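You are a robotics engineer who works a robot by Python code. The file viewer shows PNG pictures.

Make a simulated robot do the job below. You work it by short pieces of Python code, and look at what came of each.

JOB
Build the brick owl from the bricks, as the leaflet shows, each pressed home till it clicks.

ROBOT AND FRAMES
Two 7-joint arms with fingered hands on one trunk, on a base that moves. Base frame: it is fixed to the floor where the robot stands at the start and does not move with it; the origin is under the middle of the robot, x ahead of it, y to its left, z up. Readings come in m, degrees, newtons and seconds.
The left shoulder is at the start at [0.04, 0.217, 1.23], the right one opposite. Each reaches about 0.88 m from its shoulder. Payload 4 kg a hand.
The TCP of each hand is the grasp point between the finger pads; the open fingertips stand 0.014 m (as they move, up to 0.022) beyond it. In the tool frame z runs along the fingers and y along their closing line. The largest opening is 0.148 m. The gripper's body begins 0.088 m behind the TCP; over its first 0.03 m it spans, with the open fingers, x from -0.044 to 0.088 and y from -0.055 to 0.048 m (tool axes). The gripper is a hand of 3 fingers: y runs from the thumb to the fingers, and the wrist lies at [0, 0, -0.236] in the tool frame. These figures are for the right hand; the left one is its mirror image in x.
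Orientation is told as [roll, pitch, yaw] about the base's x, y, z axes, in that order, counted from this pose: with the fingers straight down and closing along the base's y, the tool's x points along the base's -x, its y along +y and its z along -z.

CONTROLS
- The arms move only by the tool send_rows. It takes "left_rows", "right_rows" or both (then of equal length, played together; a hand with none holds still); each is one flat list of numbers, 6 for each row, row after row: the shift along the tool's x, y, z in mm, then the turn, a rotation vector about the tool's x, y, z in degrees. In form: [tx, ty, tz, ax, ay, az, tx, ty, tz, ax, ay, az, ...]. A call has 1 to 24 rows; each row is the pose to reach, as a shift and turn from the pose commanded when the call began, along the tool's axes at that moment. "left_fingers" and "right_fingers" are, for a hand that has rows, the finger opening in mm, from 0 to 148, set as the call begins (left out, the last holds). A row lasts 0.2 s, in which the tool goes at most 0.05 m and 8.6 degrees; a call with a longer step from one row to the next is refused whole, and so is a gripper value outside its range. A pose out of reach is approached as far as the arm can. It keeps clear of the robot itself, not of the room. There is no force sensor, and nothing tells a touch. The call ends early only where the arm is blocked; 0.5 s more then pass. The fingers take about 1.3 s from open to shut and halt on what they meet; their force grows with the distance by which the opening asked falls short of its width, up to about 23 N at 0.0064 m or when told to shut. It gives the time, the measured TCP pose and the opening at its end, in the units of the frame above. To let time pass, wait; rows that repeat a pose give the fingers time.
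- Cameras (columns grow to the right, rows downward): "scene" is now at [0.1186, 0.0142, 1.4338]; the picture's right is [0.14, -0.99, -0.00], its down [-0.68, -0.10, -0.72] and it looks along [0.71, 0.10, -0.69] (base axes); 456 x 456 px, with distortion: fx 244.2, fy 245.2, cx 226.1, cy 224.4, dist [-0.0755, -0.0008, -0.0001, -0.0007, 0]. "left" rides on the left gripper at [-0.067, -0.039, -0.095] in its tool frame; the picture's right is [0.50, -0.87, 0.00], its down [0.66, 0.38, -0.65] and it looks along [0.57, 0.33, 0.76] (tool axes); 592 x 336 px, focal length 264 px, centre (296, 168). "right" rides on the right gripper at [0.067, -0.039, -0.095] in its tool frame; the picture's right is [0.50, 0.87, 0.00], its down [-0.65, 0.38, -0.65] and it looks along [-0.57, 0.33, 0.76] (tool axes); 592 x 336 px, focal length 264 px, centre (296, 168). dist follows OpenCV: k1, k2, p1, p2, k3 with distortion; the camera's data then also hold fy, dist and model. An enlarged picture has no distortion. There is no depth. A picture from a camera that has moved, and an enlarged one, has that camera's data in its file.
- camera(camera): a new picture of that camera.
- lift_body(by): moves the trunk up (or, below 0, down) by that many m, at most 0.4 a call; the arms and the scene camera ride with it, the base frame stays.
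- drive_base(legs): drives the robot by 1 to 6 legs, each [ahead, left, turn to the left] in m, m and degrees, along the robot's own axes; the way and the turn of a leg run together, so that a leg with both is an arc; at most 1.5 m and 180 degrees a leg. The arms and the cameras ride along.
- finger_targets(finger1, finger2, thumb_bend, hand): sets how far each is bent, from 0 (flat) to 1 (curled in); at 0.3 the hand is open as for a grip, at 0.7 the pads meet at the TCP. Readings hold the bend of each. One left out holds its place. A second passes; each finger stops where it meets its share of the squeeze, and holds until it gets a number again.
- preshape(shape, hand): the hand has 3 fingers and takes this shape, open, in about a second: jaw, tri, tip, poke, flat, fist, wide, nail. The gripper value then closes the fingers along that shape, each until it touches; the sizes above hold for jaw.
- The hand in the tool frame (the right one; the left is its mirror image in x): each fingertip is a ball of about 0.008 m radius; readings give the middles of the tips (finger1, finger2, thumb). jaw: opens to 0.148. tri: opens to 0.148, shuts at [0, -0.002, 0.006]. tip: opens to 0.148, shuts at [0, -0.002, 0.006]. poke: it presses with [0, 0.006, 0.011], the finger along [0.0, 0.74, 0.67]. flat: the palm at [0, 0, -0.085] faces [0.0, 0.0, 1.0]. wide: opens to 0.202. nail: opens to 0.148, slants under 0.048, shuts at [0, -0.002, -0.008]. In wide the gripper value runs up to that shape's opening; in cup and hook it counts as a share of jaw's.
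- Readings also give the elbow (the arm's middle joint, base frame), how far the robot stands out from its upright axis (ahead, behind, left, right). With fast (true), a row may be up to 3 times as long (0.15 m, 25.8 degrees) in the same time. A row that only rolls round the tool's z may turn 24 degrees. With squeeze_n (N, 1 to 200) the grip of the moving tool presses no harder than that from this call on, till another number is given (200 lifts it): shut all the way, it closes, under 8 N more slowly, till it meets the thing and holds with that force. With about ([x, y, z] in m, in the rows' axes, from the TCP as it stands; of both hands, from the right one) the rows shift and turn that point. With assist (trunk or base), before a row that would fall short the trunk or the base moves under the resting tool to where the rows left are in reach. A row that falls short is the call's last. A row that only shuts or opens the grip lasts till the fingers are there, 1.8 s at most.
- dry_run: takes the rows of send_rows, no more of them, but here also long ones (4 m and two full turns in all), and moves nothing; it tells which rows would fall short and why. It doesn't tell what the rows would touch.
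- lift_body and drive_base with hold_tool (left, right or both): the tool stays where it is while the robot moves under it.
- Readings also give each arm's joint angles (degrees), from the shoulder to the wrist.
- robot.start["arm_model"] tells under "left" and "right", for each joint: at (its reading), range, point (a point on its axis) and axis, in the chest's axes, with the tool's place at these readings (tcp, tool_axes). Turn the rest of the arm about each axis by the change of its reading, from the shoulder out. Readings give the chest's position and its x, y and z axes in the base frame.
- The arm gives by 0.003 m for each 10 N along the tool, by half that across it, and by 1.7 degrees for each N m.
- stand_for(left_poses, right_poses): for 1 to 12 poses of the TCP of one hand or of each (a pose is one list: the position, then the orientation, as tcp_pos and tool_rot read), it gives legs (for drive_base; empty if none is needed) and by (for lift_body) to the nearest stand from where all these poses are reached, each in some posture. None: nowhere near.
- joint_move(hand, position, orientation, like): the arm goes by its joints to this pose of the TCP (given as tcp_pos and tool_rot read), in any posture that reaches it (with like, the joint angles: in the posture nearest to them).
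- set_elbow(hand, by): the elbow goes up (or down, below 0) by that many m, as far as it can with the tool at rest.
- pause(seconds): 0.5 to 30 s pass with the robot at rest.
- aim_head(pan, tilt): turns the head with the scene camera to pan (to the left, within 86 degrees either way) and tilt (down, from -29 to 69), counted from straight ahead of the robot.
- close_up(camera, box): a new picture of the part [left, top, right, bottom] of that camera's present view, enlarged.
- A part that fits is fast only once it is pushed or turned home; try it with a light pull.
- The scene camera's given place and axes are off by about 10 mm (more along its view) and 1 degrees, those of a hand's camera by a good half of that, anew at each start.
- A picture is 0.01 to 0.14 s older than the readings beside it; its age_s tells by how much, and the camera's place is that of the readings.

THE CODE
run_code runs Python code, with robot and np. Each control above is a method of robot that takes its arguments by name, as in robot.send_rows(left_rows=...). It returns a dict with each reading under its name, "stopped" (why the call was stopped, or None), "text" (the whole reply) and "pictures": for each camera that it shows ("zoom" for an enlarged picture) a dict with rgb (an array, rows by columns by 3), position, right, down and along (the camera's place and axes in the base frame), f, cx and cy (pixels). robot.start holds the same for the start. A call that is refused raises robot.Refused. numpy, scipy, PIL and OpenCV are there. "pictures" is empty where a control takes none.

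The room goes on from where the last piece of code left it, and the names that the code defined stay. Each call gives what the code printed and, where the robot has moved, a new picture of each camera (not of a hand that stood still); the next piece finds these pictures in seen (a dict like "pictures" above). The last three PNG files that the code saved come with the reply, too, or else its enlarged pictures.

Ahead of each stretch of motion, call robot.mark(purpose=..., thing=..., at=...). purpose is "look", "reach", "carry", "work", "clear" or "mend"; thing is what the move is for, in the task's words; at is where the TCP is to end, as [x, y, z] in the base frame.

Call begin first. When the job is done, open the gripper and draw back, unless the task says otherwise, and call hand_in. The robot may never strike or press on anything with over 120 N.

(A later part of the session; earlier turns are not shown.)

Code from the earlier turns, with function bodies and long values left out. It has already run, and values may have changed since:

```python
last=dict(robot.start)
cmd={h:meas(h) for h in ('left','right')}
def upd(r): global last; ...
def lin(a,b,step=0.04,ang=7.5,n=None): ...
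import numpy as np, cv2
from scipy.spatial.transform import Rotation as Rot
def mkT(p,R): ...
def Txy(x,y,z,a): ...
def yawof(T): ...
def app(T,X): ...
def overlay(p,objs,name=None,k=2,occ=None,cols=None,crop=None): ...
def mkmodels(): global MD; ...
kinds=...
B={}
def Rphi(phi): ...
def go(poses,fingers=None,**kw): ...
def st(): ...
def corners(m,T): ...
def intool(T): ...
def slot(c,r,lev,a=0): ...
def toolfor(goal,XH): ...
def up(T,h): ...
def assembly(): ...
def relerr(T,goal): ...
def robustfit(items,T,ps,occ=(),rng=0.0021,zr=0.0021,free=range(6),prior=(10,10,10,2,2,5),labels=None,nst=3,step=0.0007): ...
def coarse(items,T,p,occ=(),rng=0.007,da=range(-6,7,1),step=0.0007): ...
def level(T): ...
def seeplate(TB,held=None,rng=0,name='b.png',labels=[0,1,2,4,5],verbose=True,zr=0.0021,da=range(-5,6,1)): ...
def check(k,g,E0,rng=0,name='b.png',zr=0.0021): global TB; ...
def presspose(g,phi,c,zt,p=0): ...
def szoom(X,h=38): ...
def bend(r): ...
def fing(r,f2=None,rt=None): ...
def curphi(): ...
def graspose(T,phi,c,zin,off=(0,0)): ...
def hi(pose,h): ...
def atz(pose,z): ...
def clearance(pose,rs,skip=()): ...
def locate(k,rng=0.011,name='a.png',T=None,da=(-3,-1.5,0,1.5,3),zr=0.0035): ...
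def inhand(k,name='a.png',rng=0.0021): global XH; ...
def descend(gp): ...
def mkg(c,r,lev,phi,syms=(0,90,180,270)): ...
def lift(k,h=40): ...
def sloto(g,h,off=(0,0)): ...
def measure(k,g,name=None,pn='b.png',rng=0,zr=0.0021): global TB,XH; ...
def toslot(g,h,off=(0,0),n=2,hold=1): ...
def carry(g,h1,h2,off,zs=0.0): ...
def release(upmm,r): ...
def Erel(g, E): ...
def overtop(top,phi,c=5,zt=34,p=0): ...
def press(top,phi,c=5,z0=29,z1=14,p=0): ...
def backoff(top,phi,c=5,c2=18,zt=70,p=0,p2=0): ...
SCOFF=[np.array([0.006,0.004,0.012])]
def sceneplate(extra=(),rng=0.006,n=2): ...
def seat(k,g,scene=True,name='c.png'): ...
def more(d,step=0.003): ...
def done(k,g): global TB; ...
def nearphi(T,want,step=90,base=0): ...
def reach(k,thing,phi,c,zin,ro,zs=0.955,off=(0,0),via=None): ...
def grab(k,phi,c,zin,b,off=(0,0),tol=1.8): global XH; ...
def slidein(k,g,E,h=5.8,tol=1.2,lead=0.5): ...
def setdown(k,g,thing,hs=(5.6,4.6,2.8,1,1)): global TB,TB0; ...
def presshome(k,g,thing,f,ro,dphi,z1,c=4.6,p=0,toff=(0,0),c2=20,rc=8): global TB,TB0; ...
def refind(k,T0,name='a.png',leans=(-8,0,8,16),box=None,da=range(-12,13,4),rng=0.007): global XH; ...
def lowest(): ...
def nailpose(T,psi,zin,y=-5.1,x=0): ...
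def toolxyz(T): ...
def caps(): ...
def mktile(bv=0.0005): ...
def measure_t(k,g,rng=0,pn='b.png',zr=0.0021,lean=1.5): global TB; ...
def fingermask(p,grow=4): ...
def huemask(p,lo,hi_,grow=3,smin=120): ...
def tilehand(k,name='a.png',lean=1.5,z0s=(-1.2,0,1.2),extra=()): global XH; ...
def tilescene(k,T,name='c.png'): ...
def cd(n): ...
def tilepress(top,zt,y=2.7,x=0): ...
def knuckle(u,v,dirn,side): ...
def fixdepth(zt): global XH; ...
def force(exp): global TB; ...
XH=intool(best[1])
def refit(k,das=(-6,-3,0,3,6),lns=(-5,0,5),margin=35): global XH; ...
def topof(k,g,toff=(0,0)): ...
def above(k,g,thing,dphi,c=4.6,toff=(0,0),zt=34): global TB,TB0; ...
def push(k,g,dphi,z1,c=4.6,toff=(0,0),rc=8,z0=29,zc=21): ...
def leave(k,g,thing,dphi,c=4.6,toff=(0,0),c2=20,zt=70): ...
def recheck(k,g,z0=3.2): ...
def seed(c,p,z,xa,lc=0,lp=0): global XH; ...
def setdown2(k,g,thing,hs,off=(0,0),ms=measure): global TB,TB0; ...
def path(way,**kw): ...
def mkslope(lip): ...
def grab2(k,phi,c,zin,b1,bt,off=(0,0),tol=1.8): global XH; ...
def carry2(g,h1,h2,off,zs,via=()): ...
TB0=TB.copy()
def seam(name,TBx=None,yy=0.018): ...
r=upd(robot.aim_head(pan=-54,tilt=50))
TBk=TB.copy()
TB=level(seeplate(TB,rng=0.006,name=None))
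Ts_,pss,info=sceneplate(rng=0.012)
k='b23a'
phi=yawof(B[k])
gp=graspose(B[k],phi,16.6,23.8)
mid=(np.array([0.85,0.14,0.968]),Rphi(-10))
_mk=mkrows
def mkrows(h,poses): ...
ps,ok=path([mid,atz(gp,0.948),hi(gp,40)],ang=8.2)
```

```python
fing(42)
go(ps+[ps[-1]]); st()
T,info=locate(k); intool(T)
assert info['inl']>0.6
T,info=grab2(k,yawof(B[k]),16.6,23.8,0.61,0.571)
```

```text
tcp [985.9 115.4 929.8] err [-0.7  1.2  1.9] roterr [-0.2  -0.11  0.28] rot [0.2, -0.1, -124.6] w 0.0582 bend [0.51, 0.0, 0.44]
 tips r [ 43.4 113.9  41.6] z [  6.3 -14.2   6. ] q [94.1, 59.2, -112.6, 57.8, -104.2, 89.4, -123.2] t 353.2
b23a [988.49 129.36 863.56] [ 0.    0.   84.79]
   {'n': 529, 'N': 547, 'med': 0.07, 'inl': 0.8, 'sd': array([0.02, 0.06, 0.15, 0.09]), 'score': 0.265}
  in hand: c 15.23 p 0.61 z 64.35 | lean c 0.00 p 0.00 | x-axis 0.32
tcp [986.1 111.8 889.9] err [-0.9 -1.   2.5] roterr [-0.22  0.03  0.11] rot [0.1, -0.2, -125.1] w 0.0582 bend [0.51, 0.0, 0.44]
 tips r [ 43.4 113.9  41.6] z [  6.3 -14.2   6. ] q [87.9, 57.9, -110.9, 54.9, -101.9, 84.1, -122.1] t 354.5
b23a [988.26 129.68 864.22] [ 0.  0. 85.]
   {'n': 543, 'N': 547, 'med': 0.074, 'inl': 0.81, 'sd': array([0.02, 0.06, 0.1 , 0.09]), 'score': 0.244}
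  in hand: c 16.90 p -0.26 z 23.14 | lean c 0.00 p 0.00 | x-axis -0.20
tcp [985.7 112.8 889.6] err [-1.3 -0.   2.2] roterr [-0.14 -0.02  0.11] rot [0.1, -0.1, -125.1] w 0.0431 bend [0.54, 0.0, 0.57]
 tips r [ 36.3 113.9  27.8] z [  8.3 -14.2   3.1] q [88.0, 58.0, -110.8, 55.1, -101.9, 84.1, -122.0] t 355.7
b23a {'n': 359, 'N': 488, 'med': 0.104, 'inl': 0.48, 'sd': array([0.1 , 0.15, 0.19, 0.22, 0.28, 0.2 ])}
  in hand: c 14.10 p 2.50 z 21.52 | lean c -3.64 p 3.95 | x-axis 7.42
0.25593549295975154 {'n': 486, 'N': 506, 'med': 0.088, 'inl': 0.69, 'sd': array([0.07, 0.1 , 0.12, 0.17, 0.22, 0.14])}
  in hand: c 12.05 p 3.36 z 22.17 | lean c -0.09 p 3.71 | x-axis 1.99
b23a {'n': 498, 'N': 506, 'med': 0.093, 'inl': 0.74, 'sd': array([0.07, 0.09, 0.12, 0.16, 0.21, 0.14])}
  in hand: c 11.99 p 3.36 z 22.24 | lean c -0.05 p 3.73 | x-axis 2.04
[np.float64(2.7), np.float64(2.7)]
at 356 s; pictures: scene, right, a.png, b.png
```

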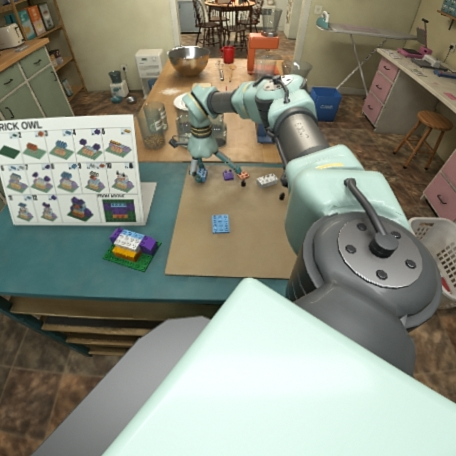

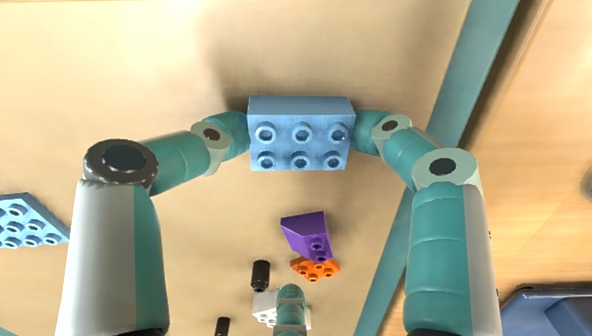

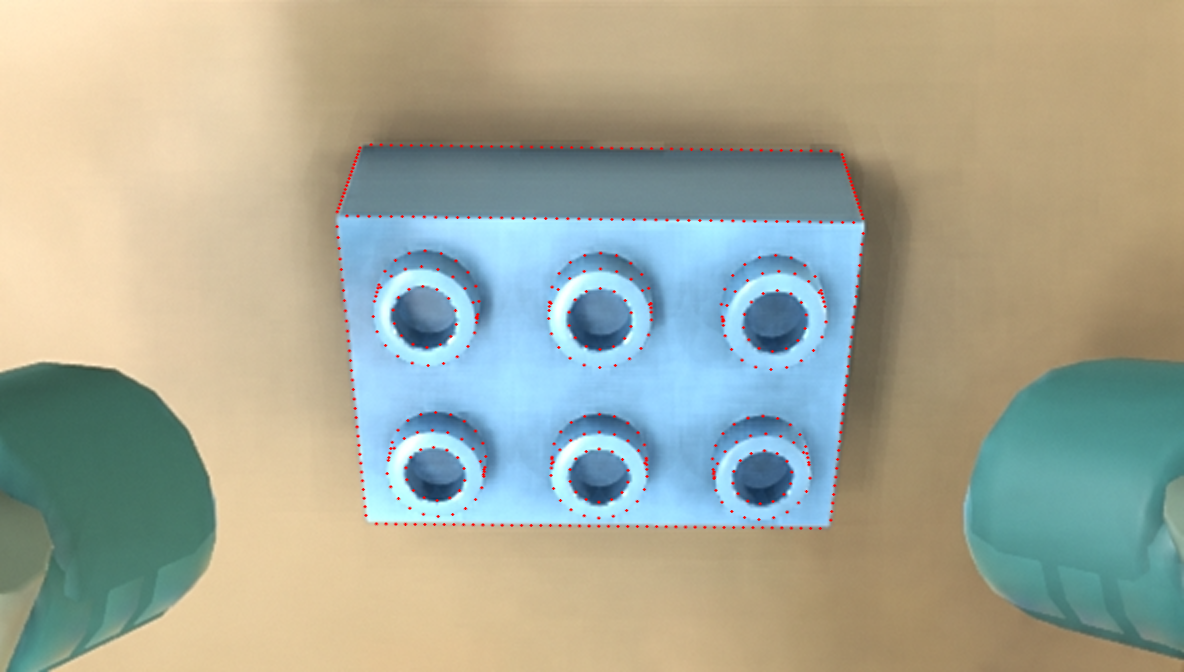

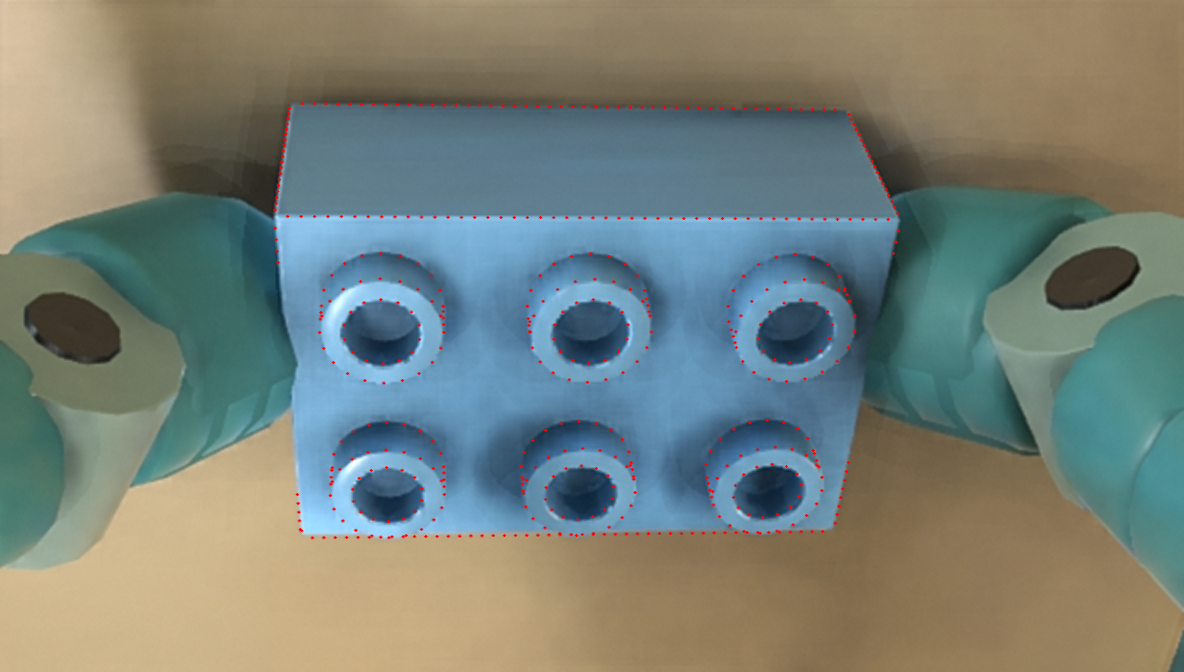

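```python
def handspheres():
    S=[([0.075,-0.043,-0.10],0.035),([0,0,-0.11],0.06),([0,0,-0.17],0.05),([0,0,-0.25],0.06)]
    for t in np.array(last['right_fingertips']):
        r=np.hypot(*t[:2]); u=np.r_[t[:2]/r,0]
        S+=[(t+u*0.005+[0,0,0.005],0.012),(u*(r*0.75+0.03)+[0,0,t[2]-0.02],0.013),(u*(r*0.5+0.04)+[0,0,-0.05],0.014)]
    return S
def leafgap(poses):
    S=handspheres(); best=1
    for pp in poses:
        T=mkT(*pp)
        for c,r in S:
            x,y,z=app(T,np.array(c,float))
            d=np.array([(0.805+0.06*(y-0.29)+0.44*(z-0.856)-x)/1.093,0.28-y,z-1.15])
            d=np.linalg.norm(np.maximum(d,0)) if d.max()>0 else d.max()
            best=min(best,d-r)
    return round(best*1e3)
_path=path
def path(way,**kw):
    ps,ok=_path(way,**kw); gp_=leafgap(ps); print('rows',len(ps),'leaflet gap',gp_)
    return ps,ok and gp_>12
g=mkg(2.5,3,2,71,syms=(0,180)); print(g)
robot.mark(purpose='carry',thing='blue 2x3 brick',at=[float(v) for v in toolfor(slot(*g),XH)[0]])
T,info=lift(k)
if info['inl']<0.55: refit(k,das=(-8,-4,0,4,8),lns=(-8,0,8))
assert abs(np.degrees(np.arccos(-XH[2,2])))<12
def carry3(g,h1,h2,off,zs,via=(),phiv=None):
    a=cmd['right']; b=toolfor(sloto(g,h1,off),XH); c=toolfor(sloto(g,h2,off),XH)
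    z=max(a[0][2],b[0][2],zs)
    pts=[a[0]]+[np.array([v[0],v[1],z]) for v in via]+[b[0]]
    d=pts[1]-a[0]; d[2]=0; L=np.linalg.norm(d)
    pts.insert(1,np.r_[(a[0]+d*min(0.5,0.07/L))[:2],z]); pts[-1]=np.r_[b[0][:2],z]
    s=np.r_[0,np.cumsum([np.linalg.norm(q-p_) for p_,q in zip(pts[:-1],pts[1:])])]; s/=s[-1]
    rv=Rot.from_matrix(a[1].T@b[1]).as_rotvec()
    way=[(p_,a[1]@Rot.from_rotvec(rv*u).as_matrix()) for p_,u in zip(pts[1:],s[1:])]
    ps,ok=path(way+[c]); assert ok
    go(ps+[ps[-1]]*2); st()
carry3(g,32,13,(0,0),0.955,via=[(0.76,0.13)])
T,E=measure(k,g,rng=0.008,name='a.png')
```

```text
(2.5, 3, 2, 180)
tcp [986.5 113.5 928.6] err [-0.5  0.7  1.2] roterr [-0.2  -0.11  0.11] rot [0.2, -0.1, -125.1] w 0.0431 bend [0.54, 0.0, 0.58]
 tips r [ 38.  113.9  26. ] z [  7.7 -14.2   4.6] q [93.7, 59.3, -112.1, 57.6, -104.5, 89.3, -122.9] t 357.0
b23a {'n': 497, 'N': 503, 'med': 0.096, 'inl': 0.7, 'sd': array([0.07, 0.09, 0.12, 0.15, 0.21, 0.14])}
  in hand: c 11.65 p 4.94 z 22.65 | lean c -0.04 p 5.04 | x-axis 0.19
rows 13 leaflet gap 38
tcp [701.6 307.4 936.1] err [-2.4 -0.1  0.6] roterr [ 0.13 -0.3   0.34] rot [4.5, 2.8, -138.6] w 0.0428 bend [0.53, 0.0, 0.58]
 tips r [ 37.3 113.9  26. ] z [  8.5 -14.2   4.6] q [94.7, 39.7, -107.6, 103.6, -122.1, 93.7, -43.1] t 360.9
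b23a {'n': 488, 'N': 504, 'med': 0.074, 'inl': 0.77, 'sd': array([0.08, 0.09, 0.12, 0.17, 0.23, 0.15])}
  in hand: c 11.78 p 5.10 z 22.63 | lean c -0.23 p 5.18 | x-axis 0.03
plate [702.41 303.85 856.1 ] [  -0.23   -0.28 -109.33]
   {'n': 3053, 'N': 3287, 'med': 0.089, 'inl': 0.68, 'sd': array([0.02, 0.03, 0.04, 0.03, 0.03, 0.02]), 'score': 0.275}
  brick vs slot (plate axes): mm [ 0.56 -0.96 13.21] deg [0.09 0.47 0.27]
at 361 s; pictures: scene, right, a.png, b.png
```

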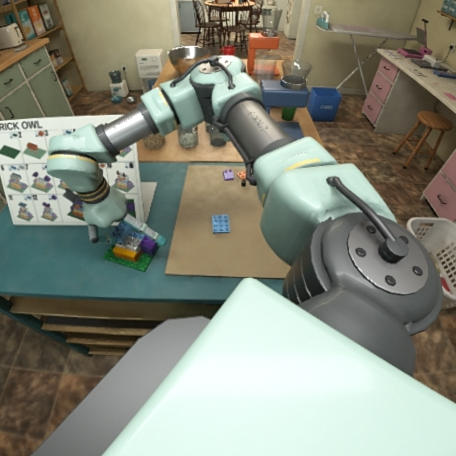

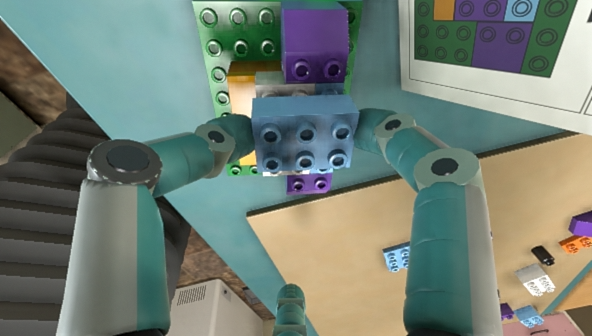

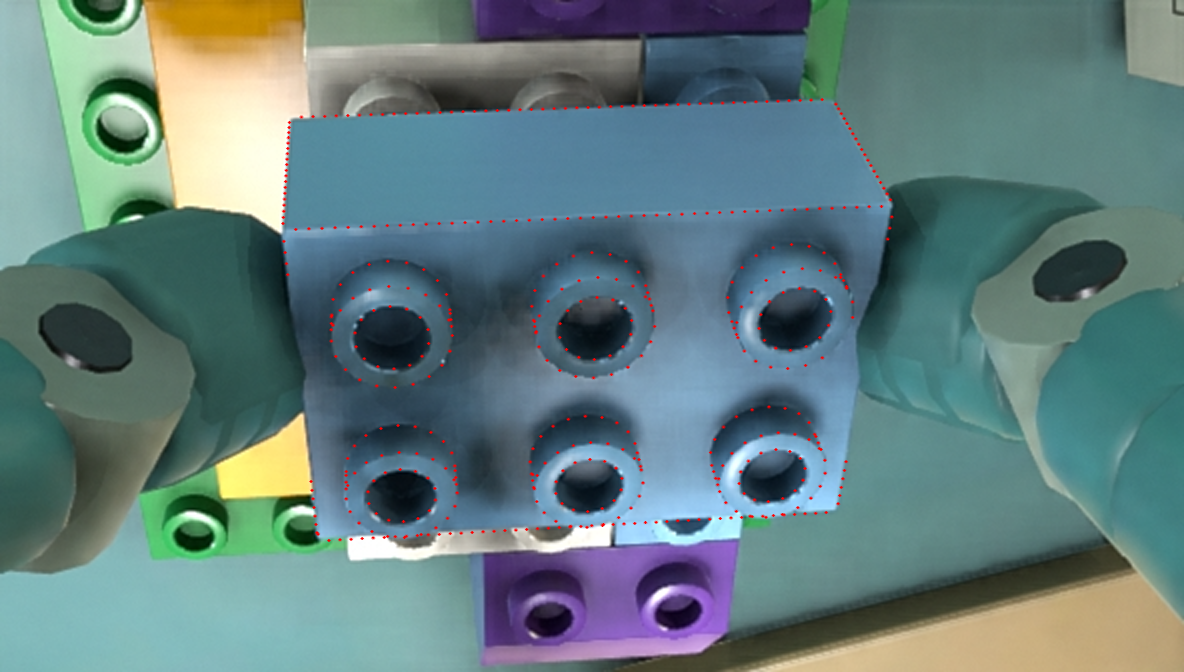

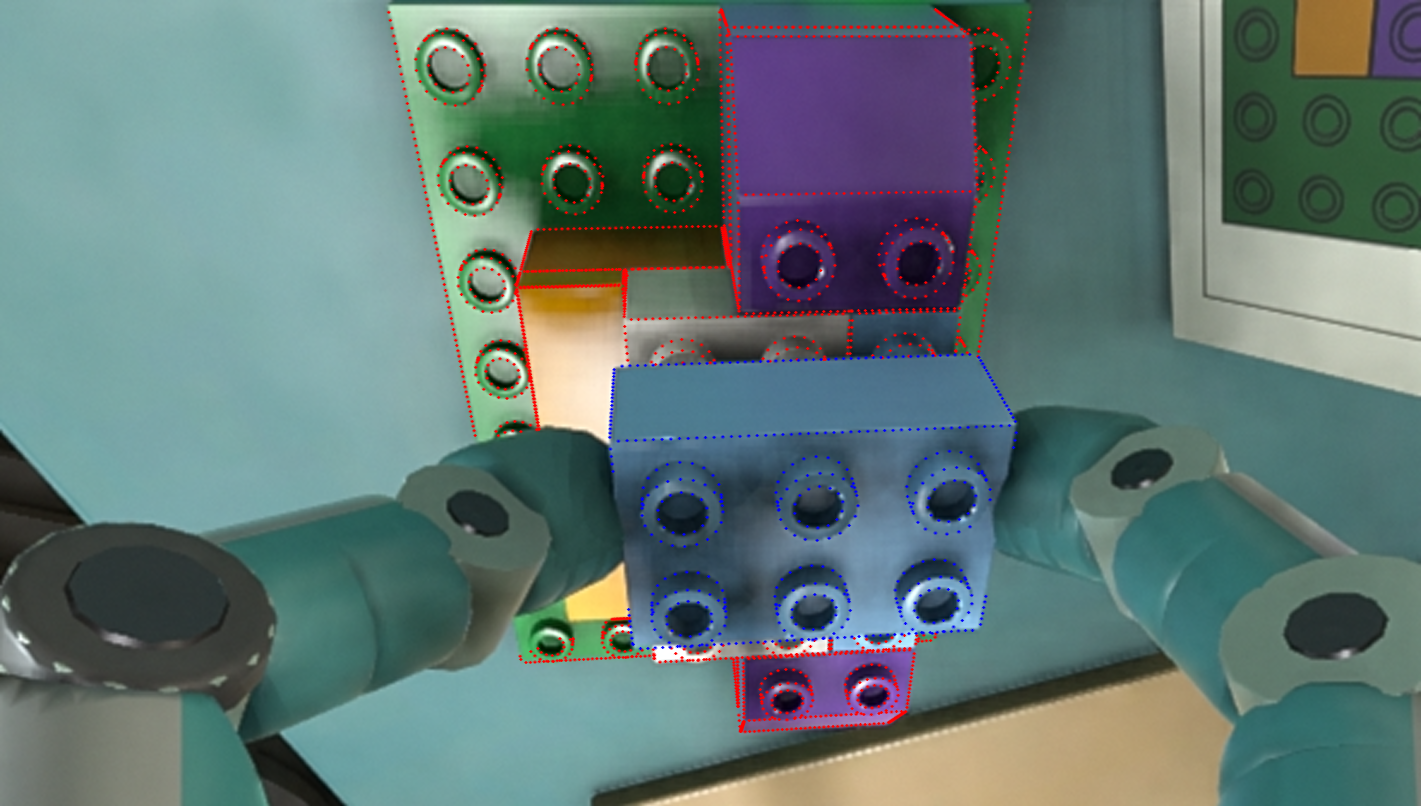

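```python
def settle(k,g,thing,E,lead=0.15,tol=0.9,h=5.8,off=(0,0)):
    global TB,TB0
    E=slidein(k,g,E,h=h,tol=tol,lead=lead)
    z0=TB[2,3]
    E,f=setdown2(k,g,thing,(5.2,4.2,2.9,1.6,1.6,1.6),off)
    if np.abs(E[:2,3]).max()>0.00055:
        print('nudge'); toslot(g,3.0,(0,0),n=2,hold=2); T,E=measure(k,g); f=(z0-TB[2,3])/0.0003
    TB0=level(TB); TB0[2,3]=z0
    return E,f
E,f=settle(k,g,'blue 2x3 brick',E)
assert np.abs(E[:2,3]).max()<0.0007 and E[2,3]<0.0042
release(f*0.3,45); TB=TB0.copy()
E=above(k,g,'blue 2x3 brick',180); st()
E=recheck(k,g,3.3)
```

```text
b23a {'n': 490, 'N': 504, 'med': 0.083, 'inl': 0.74, 'sd': array([0.08, 0.09, 0.12, 0.17, 0.23, 0.14])}
  in hand: c 11.78 p 5.13 z 22.59 | lean c -0.13 p 5.08 | x-axis -0.08
plate [701.47 304.14 856.47] [  -0.14   -0.05 -109.23]
   {'n': 3544, 'N': 3783, 'med': 0.097, 'inl': 0.64, 'sd': array([0.02, 0.02, 0.03, 0.03, 0.03, 0.01]), 'score': 0.287}
  brick vs slot (plate axes): mm [-0.25  1.18  5.4 ] deg [ 0.01 -0.33  0.  ]
b23a {'n': 486, 'N': 504, 'med': 0.08, 'inl': 0.74, 'sd': array([0.08, 0.09, 0.12, 0.17, 0.22, 0.14])}
  in hand: c 11.76 p 5.17 z 22.68 | lean c -0.21 p 5.00 | x-axis -0.07
plate [701.32 303.73 856.06] [  -0.15    0.06 -109.31]
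   {'n': 3528, 'N': 3767, 'med': 0.095, 'inl': 0.65, 'sd': array([0.02, 0.02, 0.03, 0.03, 0.03, 0.01]), 'score': 0.287}
  brick vs slot (plate axes): mm [-0.49 -0.11  6.09] deg [ 0.09 -0.03  0.08]
tcp [702.4 304.7 926.8] err [-1.3 -2.7  2.8] roterr [ 0.19 -0.24  0.31] rot [4.3, 2.6, -139.0] w 0.0428 bend [0.53, 0.0, 0.58]
 tips r [ 38.3 113.9  26.5] z [  9.  -14.2   2.1] q [93.4, 39.6, -107.7, 102.8, -122.4, 92.8, -42.9] t 364.1
b23a {'n': 493, 'N': 506, 'med': 0.08, 'inl': 0.78, 'sd': array([0.07, 0.09, 0.12, 0.16, 0.21, 0.14])}
  in hand: c 11.85 p 5.27 z 22.24 | lean c -0.45 p 5.21 | x-axis 0.04
plate [701.26 303.74 854.88] [  -0.22   -0.23 -109.39]
   {'n': 3573, 'N': 3819, 'med': 0.093, 'inl': 0.67, 'sd': array([0.02, 0.02, 0.03, 0.03, 0.03, 0.01]), 'score': 0.288}
  brick vs slot (plate axes): mm [0.12 0.04 3.32] deg [-0.14  0.53 -0.01]
force ~ 3.9
plate [700.85 305.73 855.69] [  -0.29    0.1  -109.49]
   {'n': 4430, 'N': 4599, 'med': 0.088, 'inl': 0.74, 'sd': array([0.02, 0.02, 0.03, 0.02, 0.03, 0.01]), 'score': 0.303}
b23a {'n': 535, 'N': 547, 'med': 0.076, 'inl': 0.78, 'sd': array([0.08, 0.08, 0.13, 0.17, 0.22, 0.13]), 'score': 0.248}
  brick vs slot: mm [-0.17 -0.1   3.12] deg [ 0.16 -0.3  -0.01]
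tcp [709.6 311.  955. ] err [-3.  -0.8  1.5] roterr [-0.16 -0.27  0.39] rot [0.3, 0.1, -139.0] w 0.061 bend [0.5, 0.0, 0.43]
 tips r [ 45.1 113.9  42.9] z [  5.7 -14.2   5.7] q [95.5, 41.6, -105.1, 99.9, -116.3, 93.4, -49.4] t 367.0
{'n': 537, 'N': 548, 'med': 0.081, 'inl': 0.8, 'sd': array([0.08, 0.08, 0.13, 0.16, 0.22, 0.13])}
  brick vs slot: mm [-0.22 -0.34  3.06] deg [ 0.44 -0.56  0.03]
at 367 s; pictures: scene, right, b.png, a.png
```

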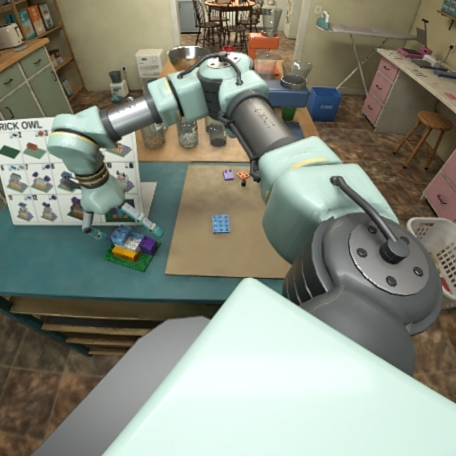

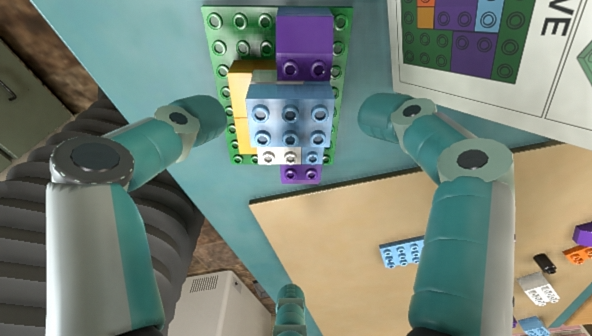

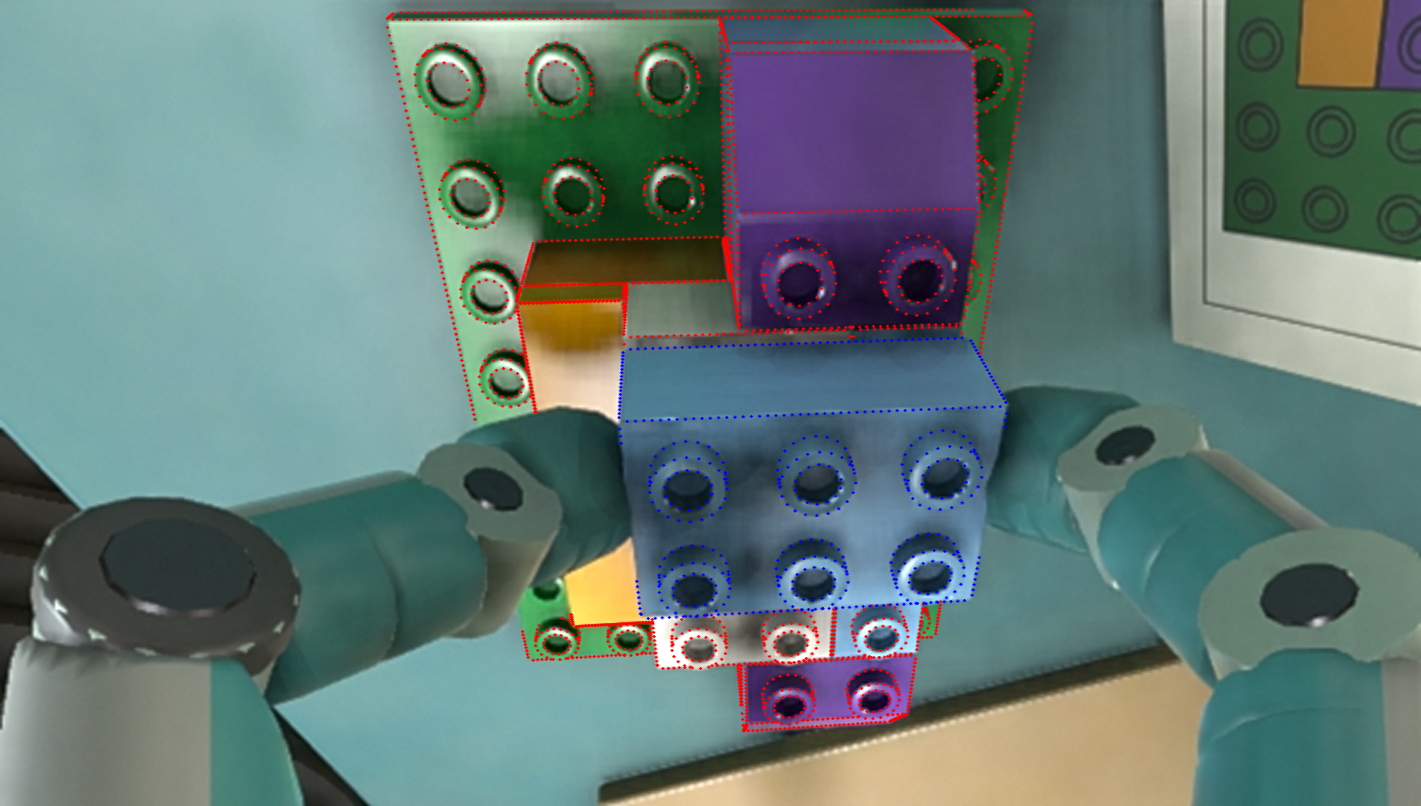

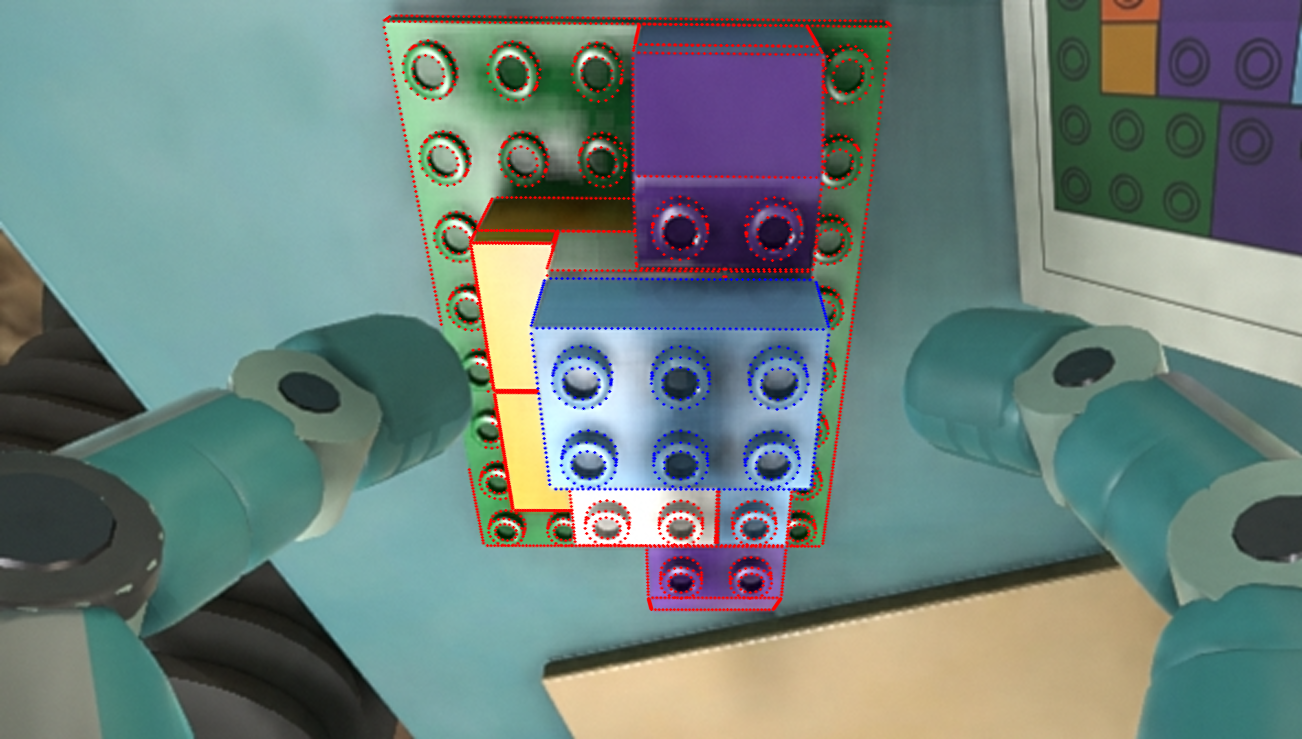

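```python
def push2(k,g,dphi,z1,c=4.6,toff=(0,0),zc=20.5,z0=29):
    fing(8)
    r1=np.hypot(*last['right_fingertips'][0][:2])*1e3
    top=topof(k,g,toff); phi=yawof(TB)+dphi
    a=presspose(top,phi,c,z0); b=presspose(top,phi,c,z1)
    go(lin(cmd['right'],a,step=0.012,n=1 if r1<12 else 3)+lin(a,b,step=0.004)+[b,b]); st()
    global TB0
    exp=zc-z1
    Tg=up(TB0,-exp); Tg[:2,3]+=-(np.array(last['right_tcp_pos'])-cmd['right'][0]-[-0.001,-0.001,0])[:2]*0.7
    TBp=seeplate(Tg,(MD[kinds[k]],Tg@np.linalg.inv(TB)@slot(*g)),name=None,zr=0.0042,rng=0.004,da=(-1,0,1))
    f=(TB0[2,3]-TBp[2,3])/0.0003
    intool(TBp@np.linalg.inv(TB)@slot(*g)); print('force',round(f,1)); return f
push2(k,g,180,5.5,zc=19.8)
print(leave(k,g,'blue 2x3 brick',180,c2=14,zt=66))
```

```text
tcp [712.5 313.2 938.8] err [ 0.3 -0.6 14.2] roterr [ 0.38 -0.6   0.39] rot [0.1, 0.7, -139.1] w 0.0001 bend [0.7, 0.0, 0.72]
 tips r [  7.5 113.9   6.2] z [  5.9 -14.2   6.7] q [93.2, 41.1, -105.1, 98.6, -117.4, 91.2, -48.6] t 370.3
plate [699.88 303.4  843.4 ] [  -0.43   -0.65 -109.43]
   {'n': 2858, 'N': 2973, 'med': 0.085, 'inl': 0.72, 'sd': array([0.02, 0.02, 0.04, 0.03, 0.04, 0.02]), 'score': 0.295}
  in hand: c 2.58 p 0.17 z 37.23 | lean c 0.65 p 0.42 | x-axis -0.06
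force 41.0
plate [700.85 306.31 855.95] [  -0.02   -0.07 -109.46]
   {'n': 2980, 'N': 3075, 'med': 0.084, 'inl': 0.73, 'sd': array([0.03, 0.03, 0.06, 0.04, 0.04, 0.02]), 'score': 0.304}
b23a {'n': 535, 'N': 548, 'med': 0.077, 'inl': 0.75, 'sd': array([0.11, 0.1 , 0.19, 0.2 , 0.31, 0.13]), 'score': 0.25}
  brick vs slot: mm [ 0.17 -0.11 -0.12] deg [-0.12 -0.57  0.12]
scene plate 0.136 0.52 [-0.0052  0.0015  0.0171]
  seat hand z -0.28 corners [-0.49 -0.26 -0.3  -0.08] n 535 med 0.077
  seat scene z 0.08 corners [-0.04  0.12  0.05  0.21] n 1153 med 0.138
  seat both z 0.01 corners [-0.12  0.1  -0.08  0.14] n 1664 med 0.119
(np.float64(0.01121750810784139), array([-0.1188,  0.104 , -0.0816,  0.1413]))
at 372 s; pictures: scene, right, b.png, c.png
```

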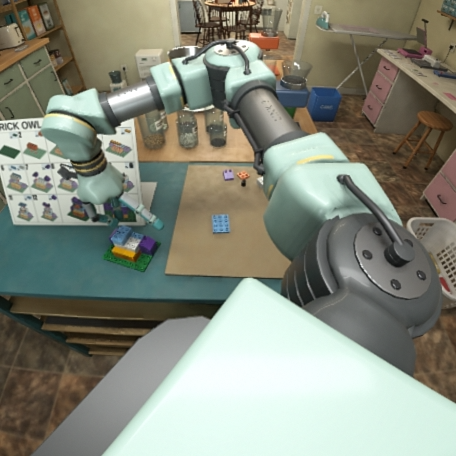

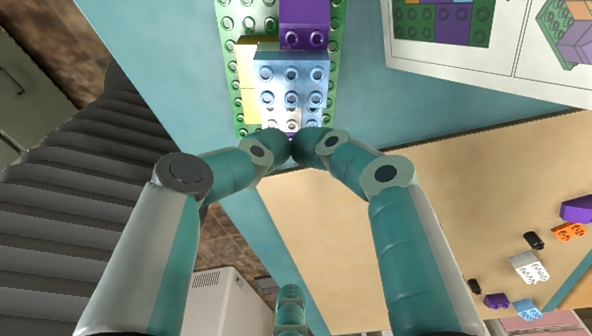

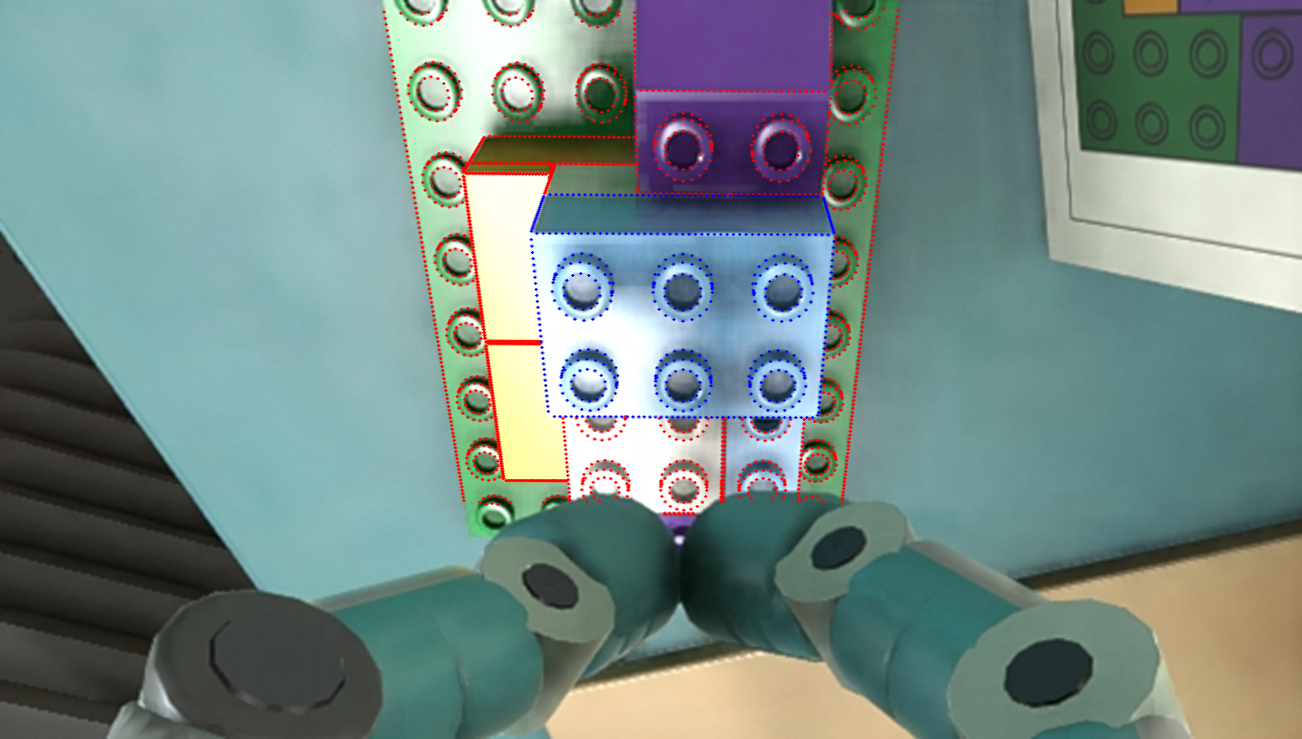

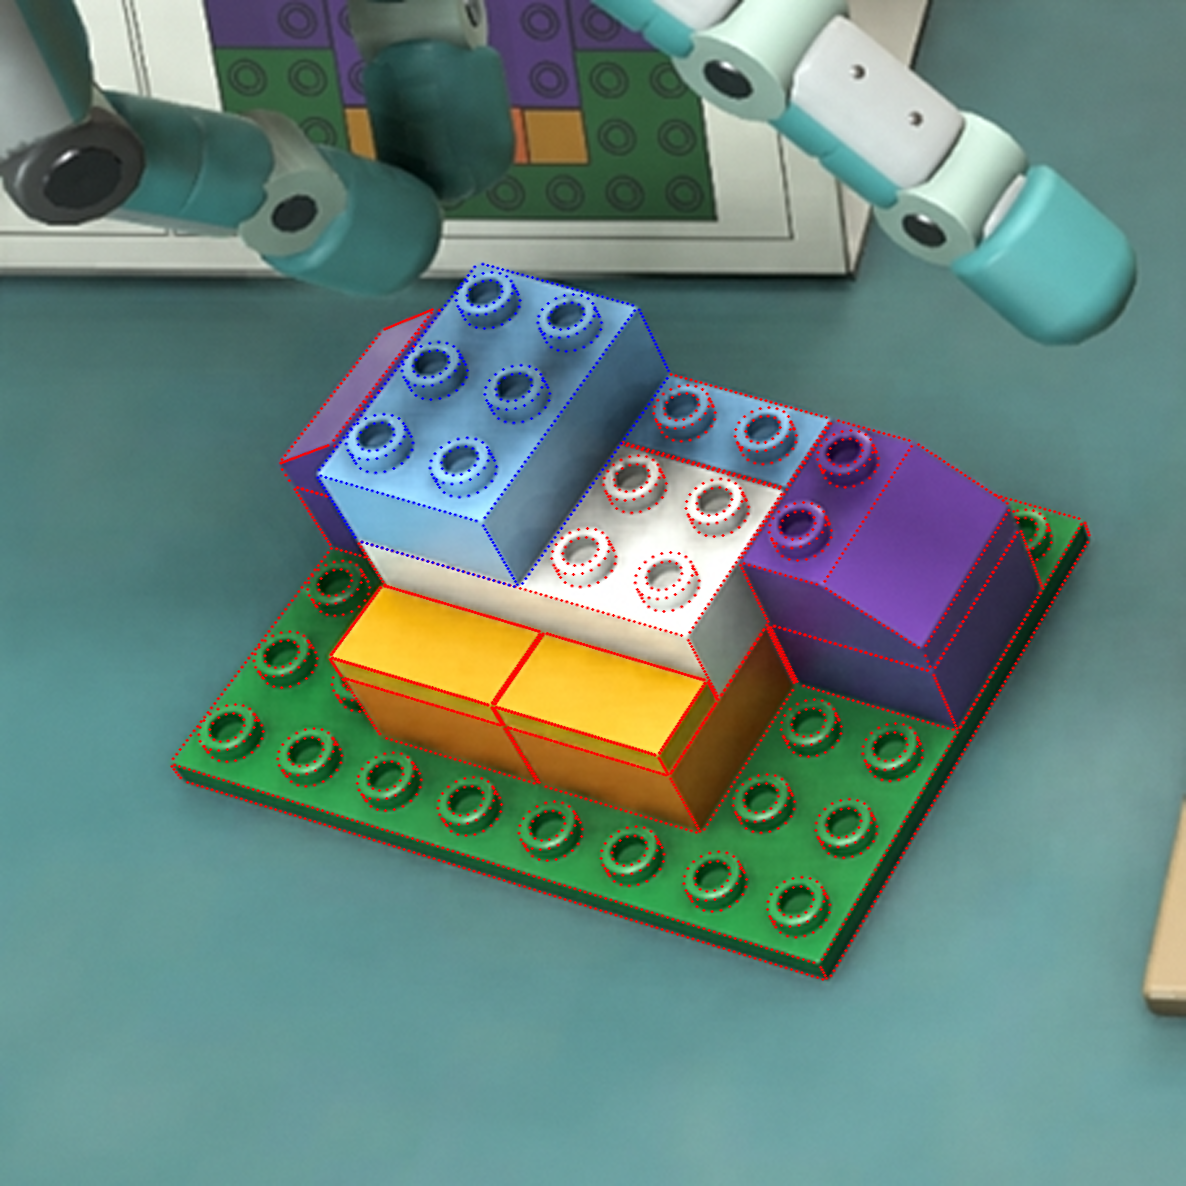

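```python
done(k,g)
k='b23b'
phi=yawof(B[k]); gp=graspose(B[k],phi,15.5,24)
print(clearance(gp,[(42,6),(114,-14),(42,6)],skip=[k]))
mid=(np.array([0.765,0.11,0.98]),Rphi(55))
ps,ok=path([mid,atz(gp,0.95),hi(gp,40)]); assert ok
print(robot.dry_run(right_rows=mkrows('right',ps+[gp]))['text'][:100])
robot.mark(purpose='reach',thing='blue 2x3 brick',at=[float(v) for v in gp[0]])
fing(42)
go(ps+[ps[-1]]); st()
T,info=locate(k); intool(T)
assert info['inl']>0.6
locate('slopeB',name=None)
T,info=grab2(k,yawof(B[k]),15.5,24,0.61,0.555)
```

```text
[(88.0, 'slopeB'), (96.6, 'slopeB'), (22.5, 'slopeB')]
rows 20 leaflet gap 72
every row is in reach
right fingertips at the last pose, as now bent (base frame): [[0.987, -0.289, 
tcp [ 980.2 -284.4  930.7] err [1.1 0.7 1.8] roterr [ 0.09 -0.2   0.27] rot [-0.1, 0.2, 177.5] w 0.0579 bend [0.51, 0.0, 0.51]
 tips r [ 43.3 113.9  41.2] z [  6.1 -14.2   5.6] q [102.0, 95.3, -115.4, 49.0, -110.2, 94.4, -110.7] t 378.9
b23b [ 990.1  -272.08  864.63] [ 0.    0.   26.89]
   {'n': 534, 'N': 548, 'med': 0.071, 'inl': 0.8, 'sd': array([0.06, 0.03, 0.14, 0.09]), 'score': 0.269}
  in hand: c 15.79 p -6.57 z 64.27 | lean c 0.00 p 0.00 | x-axis 0.34
slopeB [ 927.84 -217.73  864.87] [  0.     0.   -93.57]
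   {'n': 11, 'N': 11, 'med': 0.028, 'inl': 1.0, 'sd': array([3.29, 1.91, 4.61, 5.33]), 'score': 0.348}
tcp [ 976.7 -279.3  890.6] err [ 0.4 -0.2  2. ] roterr [0.11 0.09 0.01] rot [-0.1, -0.1, 176.9] w 0.0579 bend [0.51, 0.0, 0.51]
 tips r [ 43.3 113.9  41.2] z [  6.1 -14.2   5.6] q [98.6, 93.2, -124.8, 48.6, -96.1, 83.2, -106.5] t 380.6
b23b [ 990.61 -271.74  864.17] [ 0.    0.   26.92]
   {'n': 539, 'N': 547, 'med': 0.071, 'inl': 0.82, 'sd': array([0.05, 0.03, 0.1 , 0.09]), 'score': 0.232}
  in hand: c 16.11 p -0.07 z 24.46 | lean c 0.00 p 0.00 | x-axis -0.04
tcp [ 976.2 -278.1  891.4] err [-0.1  1.   2.8] roterr [ 0.08 -0.3   0.21] rot [-0.1, 0.3, 177.1] w 0.0435 bend [0.56, 0.0, 0.55]
 tips r [ 32.7 113.9  32.4] z [  8.3 -14.2   4. ] q [98.7, 93.3, -124.5, 48.8, -96.5, 83.3, -106.3] t 381.7
b23b {'n': 480, 'N': 492, 'med': 0.071, 'inl': 0.8, 'sd': array([0.07, 0.08, 0.11, 0.2 , 0.16, 0.14])}
  in hand: c 12.23 p 0.03 z 24.51 | lean c -0.33 p 2.72 | x-axis 4.01
[np.float64(4.0), np.float64(5.0)]
at 382 s; pictures: scene, right, a.png, b.png
```

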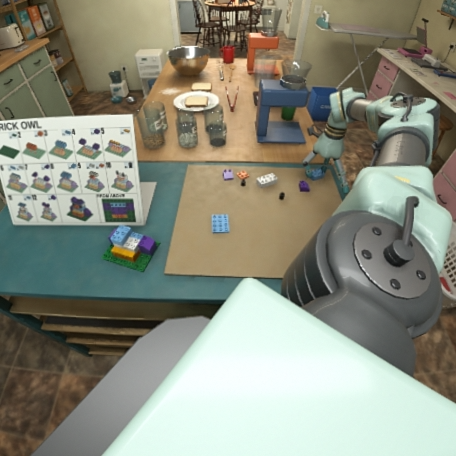

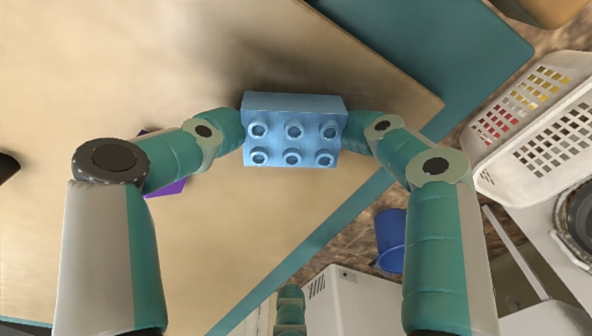

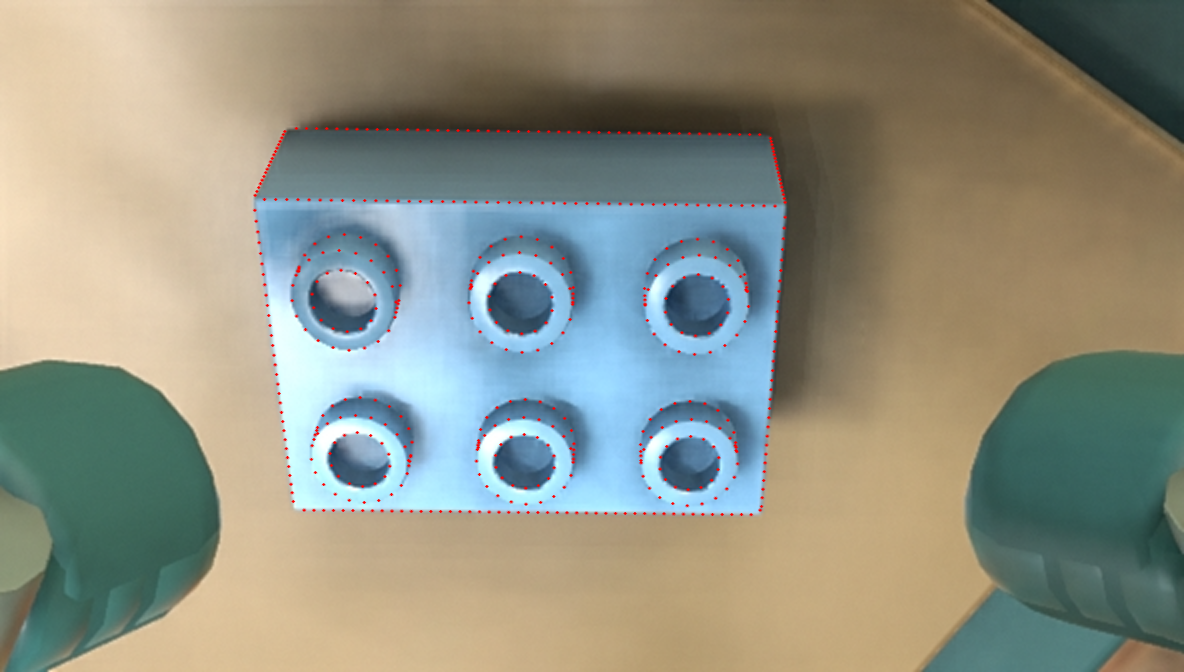

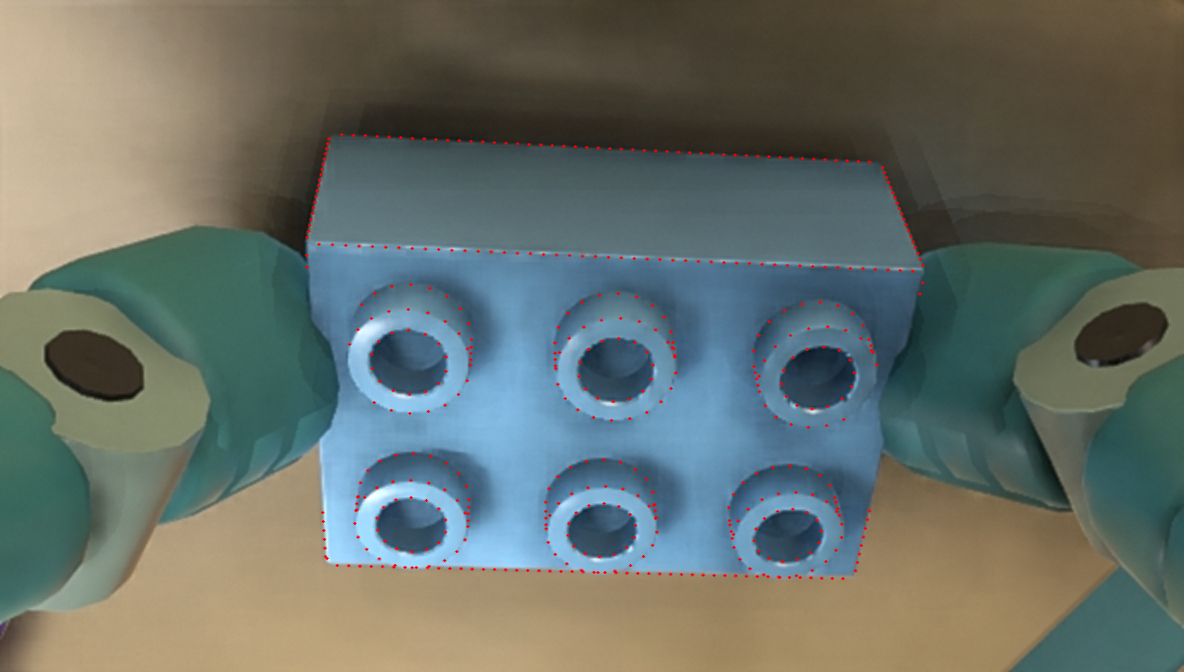

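```python
B['slopeB']=Txy(0.929,-0.217,0.864,-92.5)
g=mkg(4.5,3,2,71,syms=(0,180)); print(g)
robot.mark(purpose='carry',thing='blue 2x3 brick',at=[float(v) for v in toolfor(slot(*g),XH)[0]])
T,info=lift(k)
if info['inl']<0.55: refit(k,das=(-8,-4,0,4,8),lns=(-8,0,8))
assert abs(np.degrees(np.arccos(-XH[2,2])))<12
carry3(g,34,14,(5.5,0),0.955,via=[(0.76,0.11)])
T,E=measure(k,g,rng=0.008,name='a.png')
```

```text
(4.5, 3, 2, 180)
tcp [ 977.3 -279.9  929.7] err [ 1.  -0.8  1.1] roterr [ 0.1  -0.01  0.01] rot [-0.1, 0.0, 176.9] w 0.0435 bend [0.56, 0.0, 0.56]
 tips r [ 32.8 113.9  31.4] z [  9.  -14.2   4.1] q [99.9, 95.8, -113.0, 51.3, -110.8, 94.5, -108.5] t 383.2
b23b {'n': 471, 'N': 488, 'med': 0.072, 'inl': 0.78, 'sd': array([0.08, 0.09, 0.12, 0.21, 0.16, 0.14])}
  in hand: c 11.68 p 0.97 z 25.12 | lean c -0.41 p 3.77 | x-axis 3.60
rows 19 leaflet gap 77
tcp [692.7 272.1 940. ] err [-2.9 -0.9  0.8] roterr [ 0.03 -0.35  0.21] rot [3.7, 1.8, -135.6] w 0.0435 bend [0.56, 0.0, 0.56]
 tips r [ 32.8 113.9  31.4] z [  9.  -14.2   4.1] q [94.2, 45.2, -105.6, 110.9, -123.7, 95.9, -45.3] t 388.3
b23b {'n': 477, 'N': 490, 'med': 0.099, 'inl': 0.7, 'sd': array([0.08, 0.1 , 0.13, 0.17, 0.23, 0.15])}
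  in hand: c 11.79 p 1.07 z 25.32 | lean c 0.03 p 3.81 | x-axis 3.49
plate [700.37 306.05 856.2 ] [  -0.19   -0.22 -109.21]
   {'n': 1827, 'N': 1889, 'med': 0.08, 'inl': 0.75, 'sd': array([0.03, 0.05, 0.07, 0.05, 0.03, 0.04]), 'score': 0.296}
  brick vs slot (plate axes): mm [ 5.23  0.19 13.5 ] deg [ 0.17 -0.23 -0.17]
at 388 s; pictures: scene, right, a.png, b.png
```

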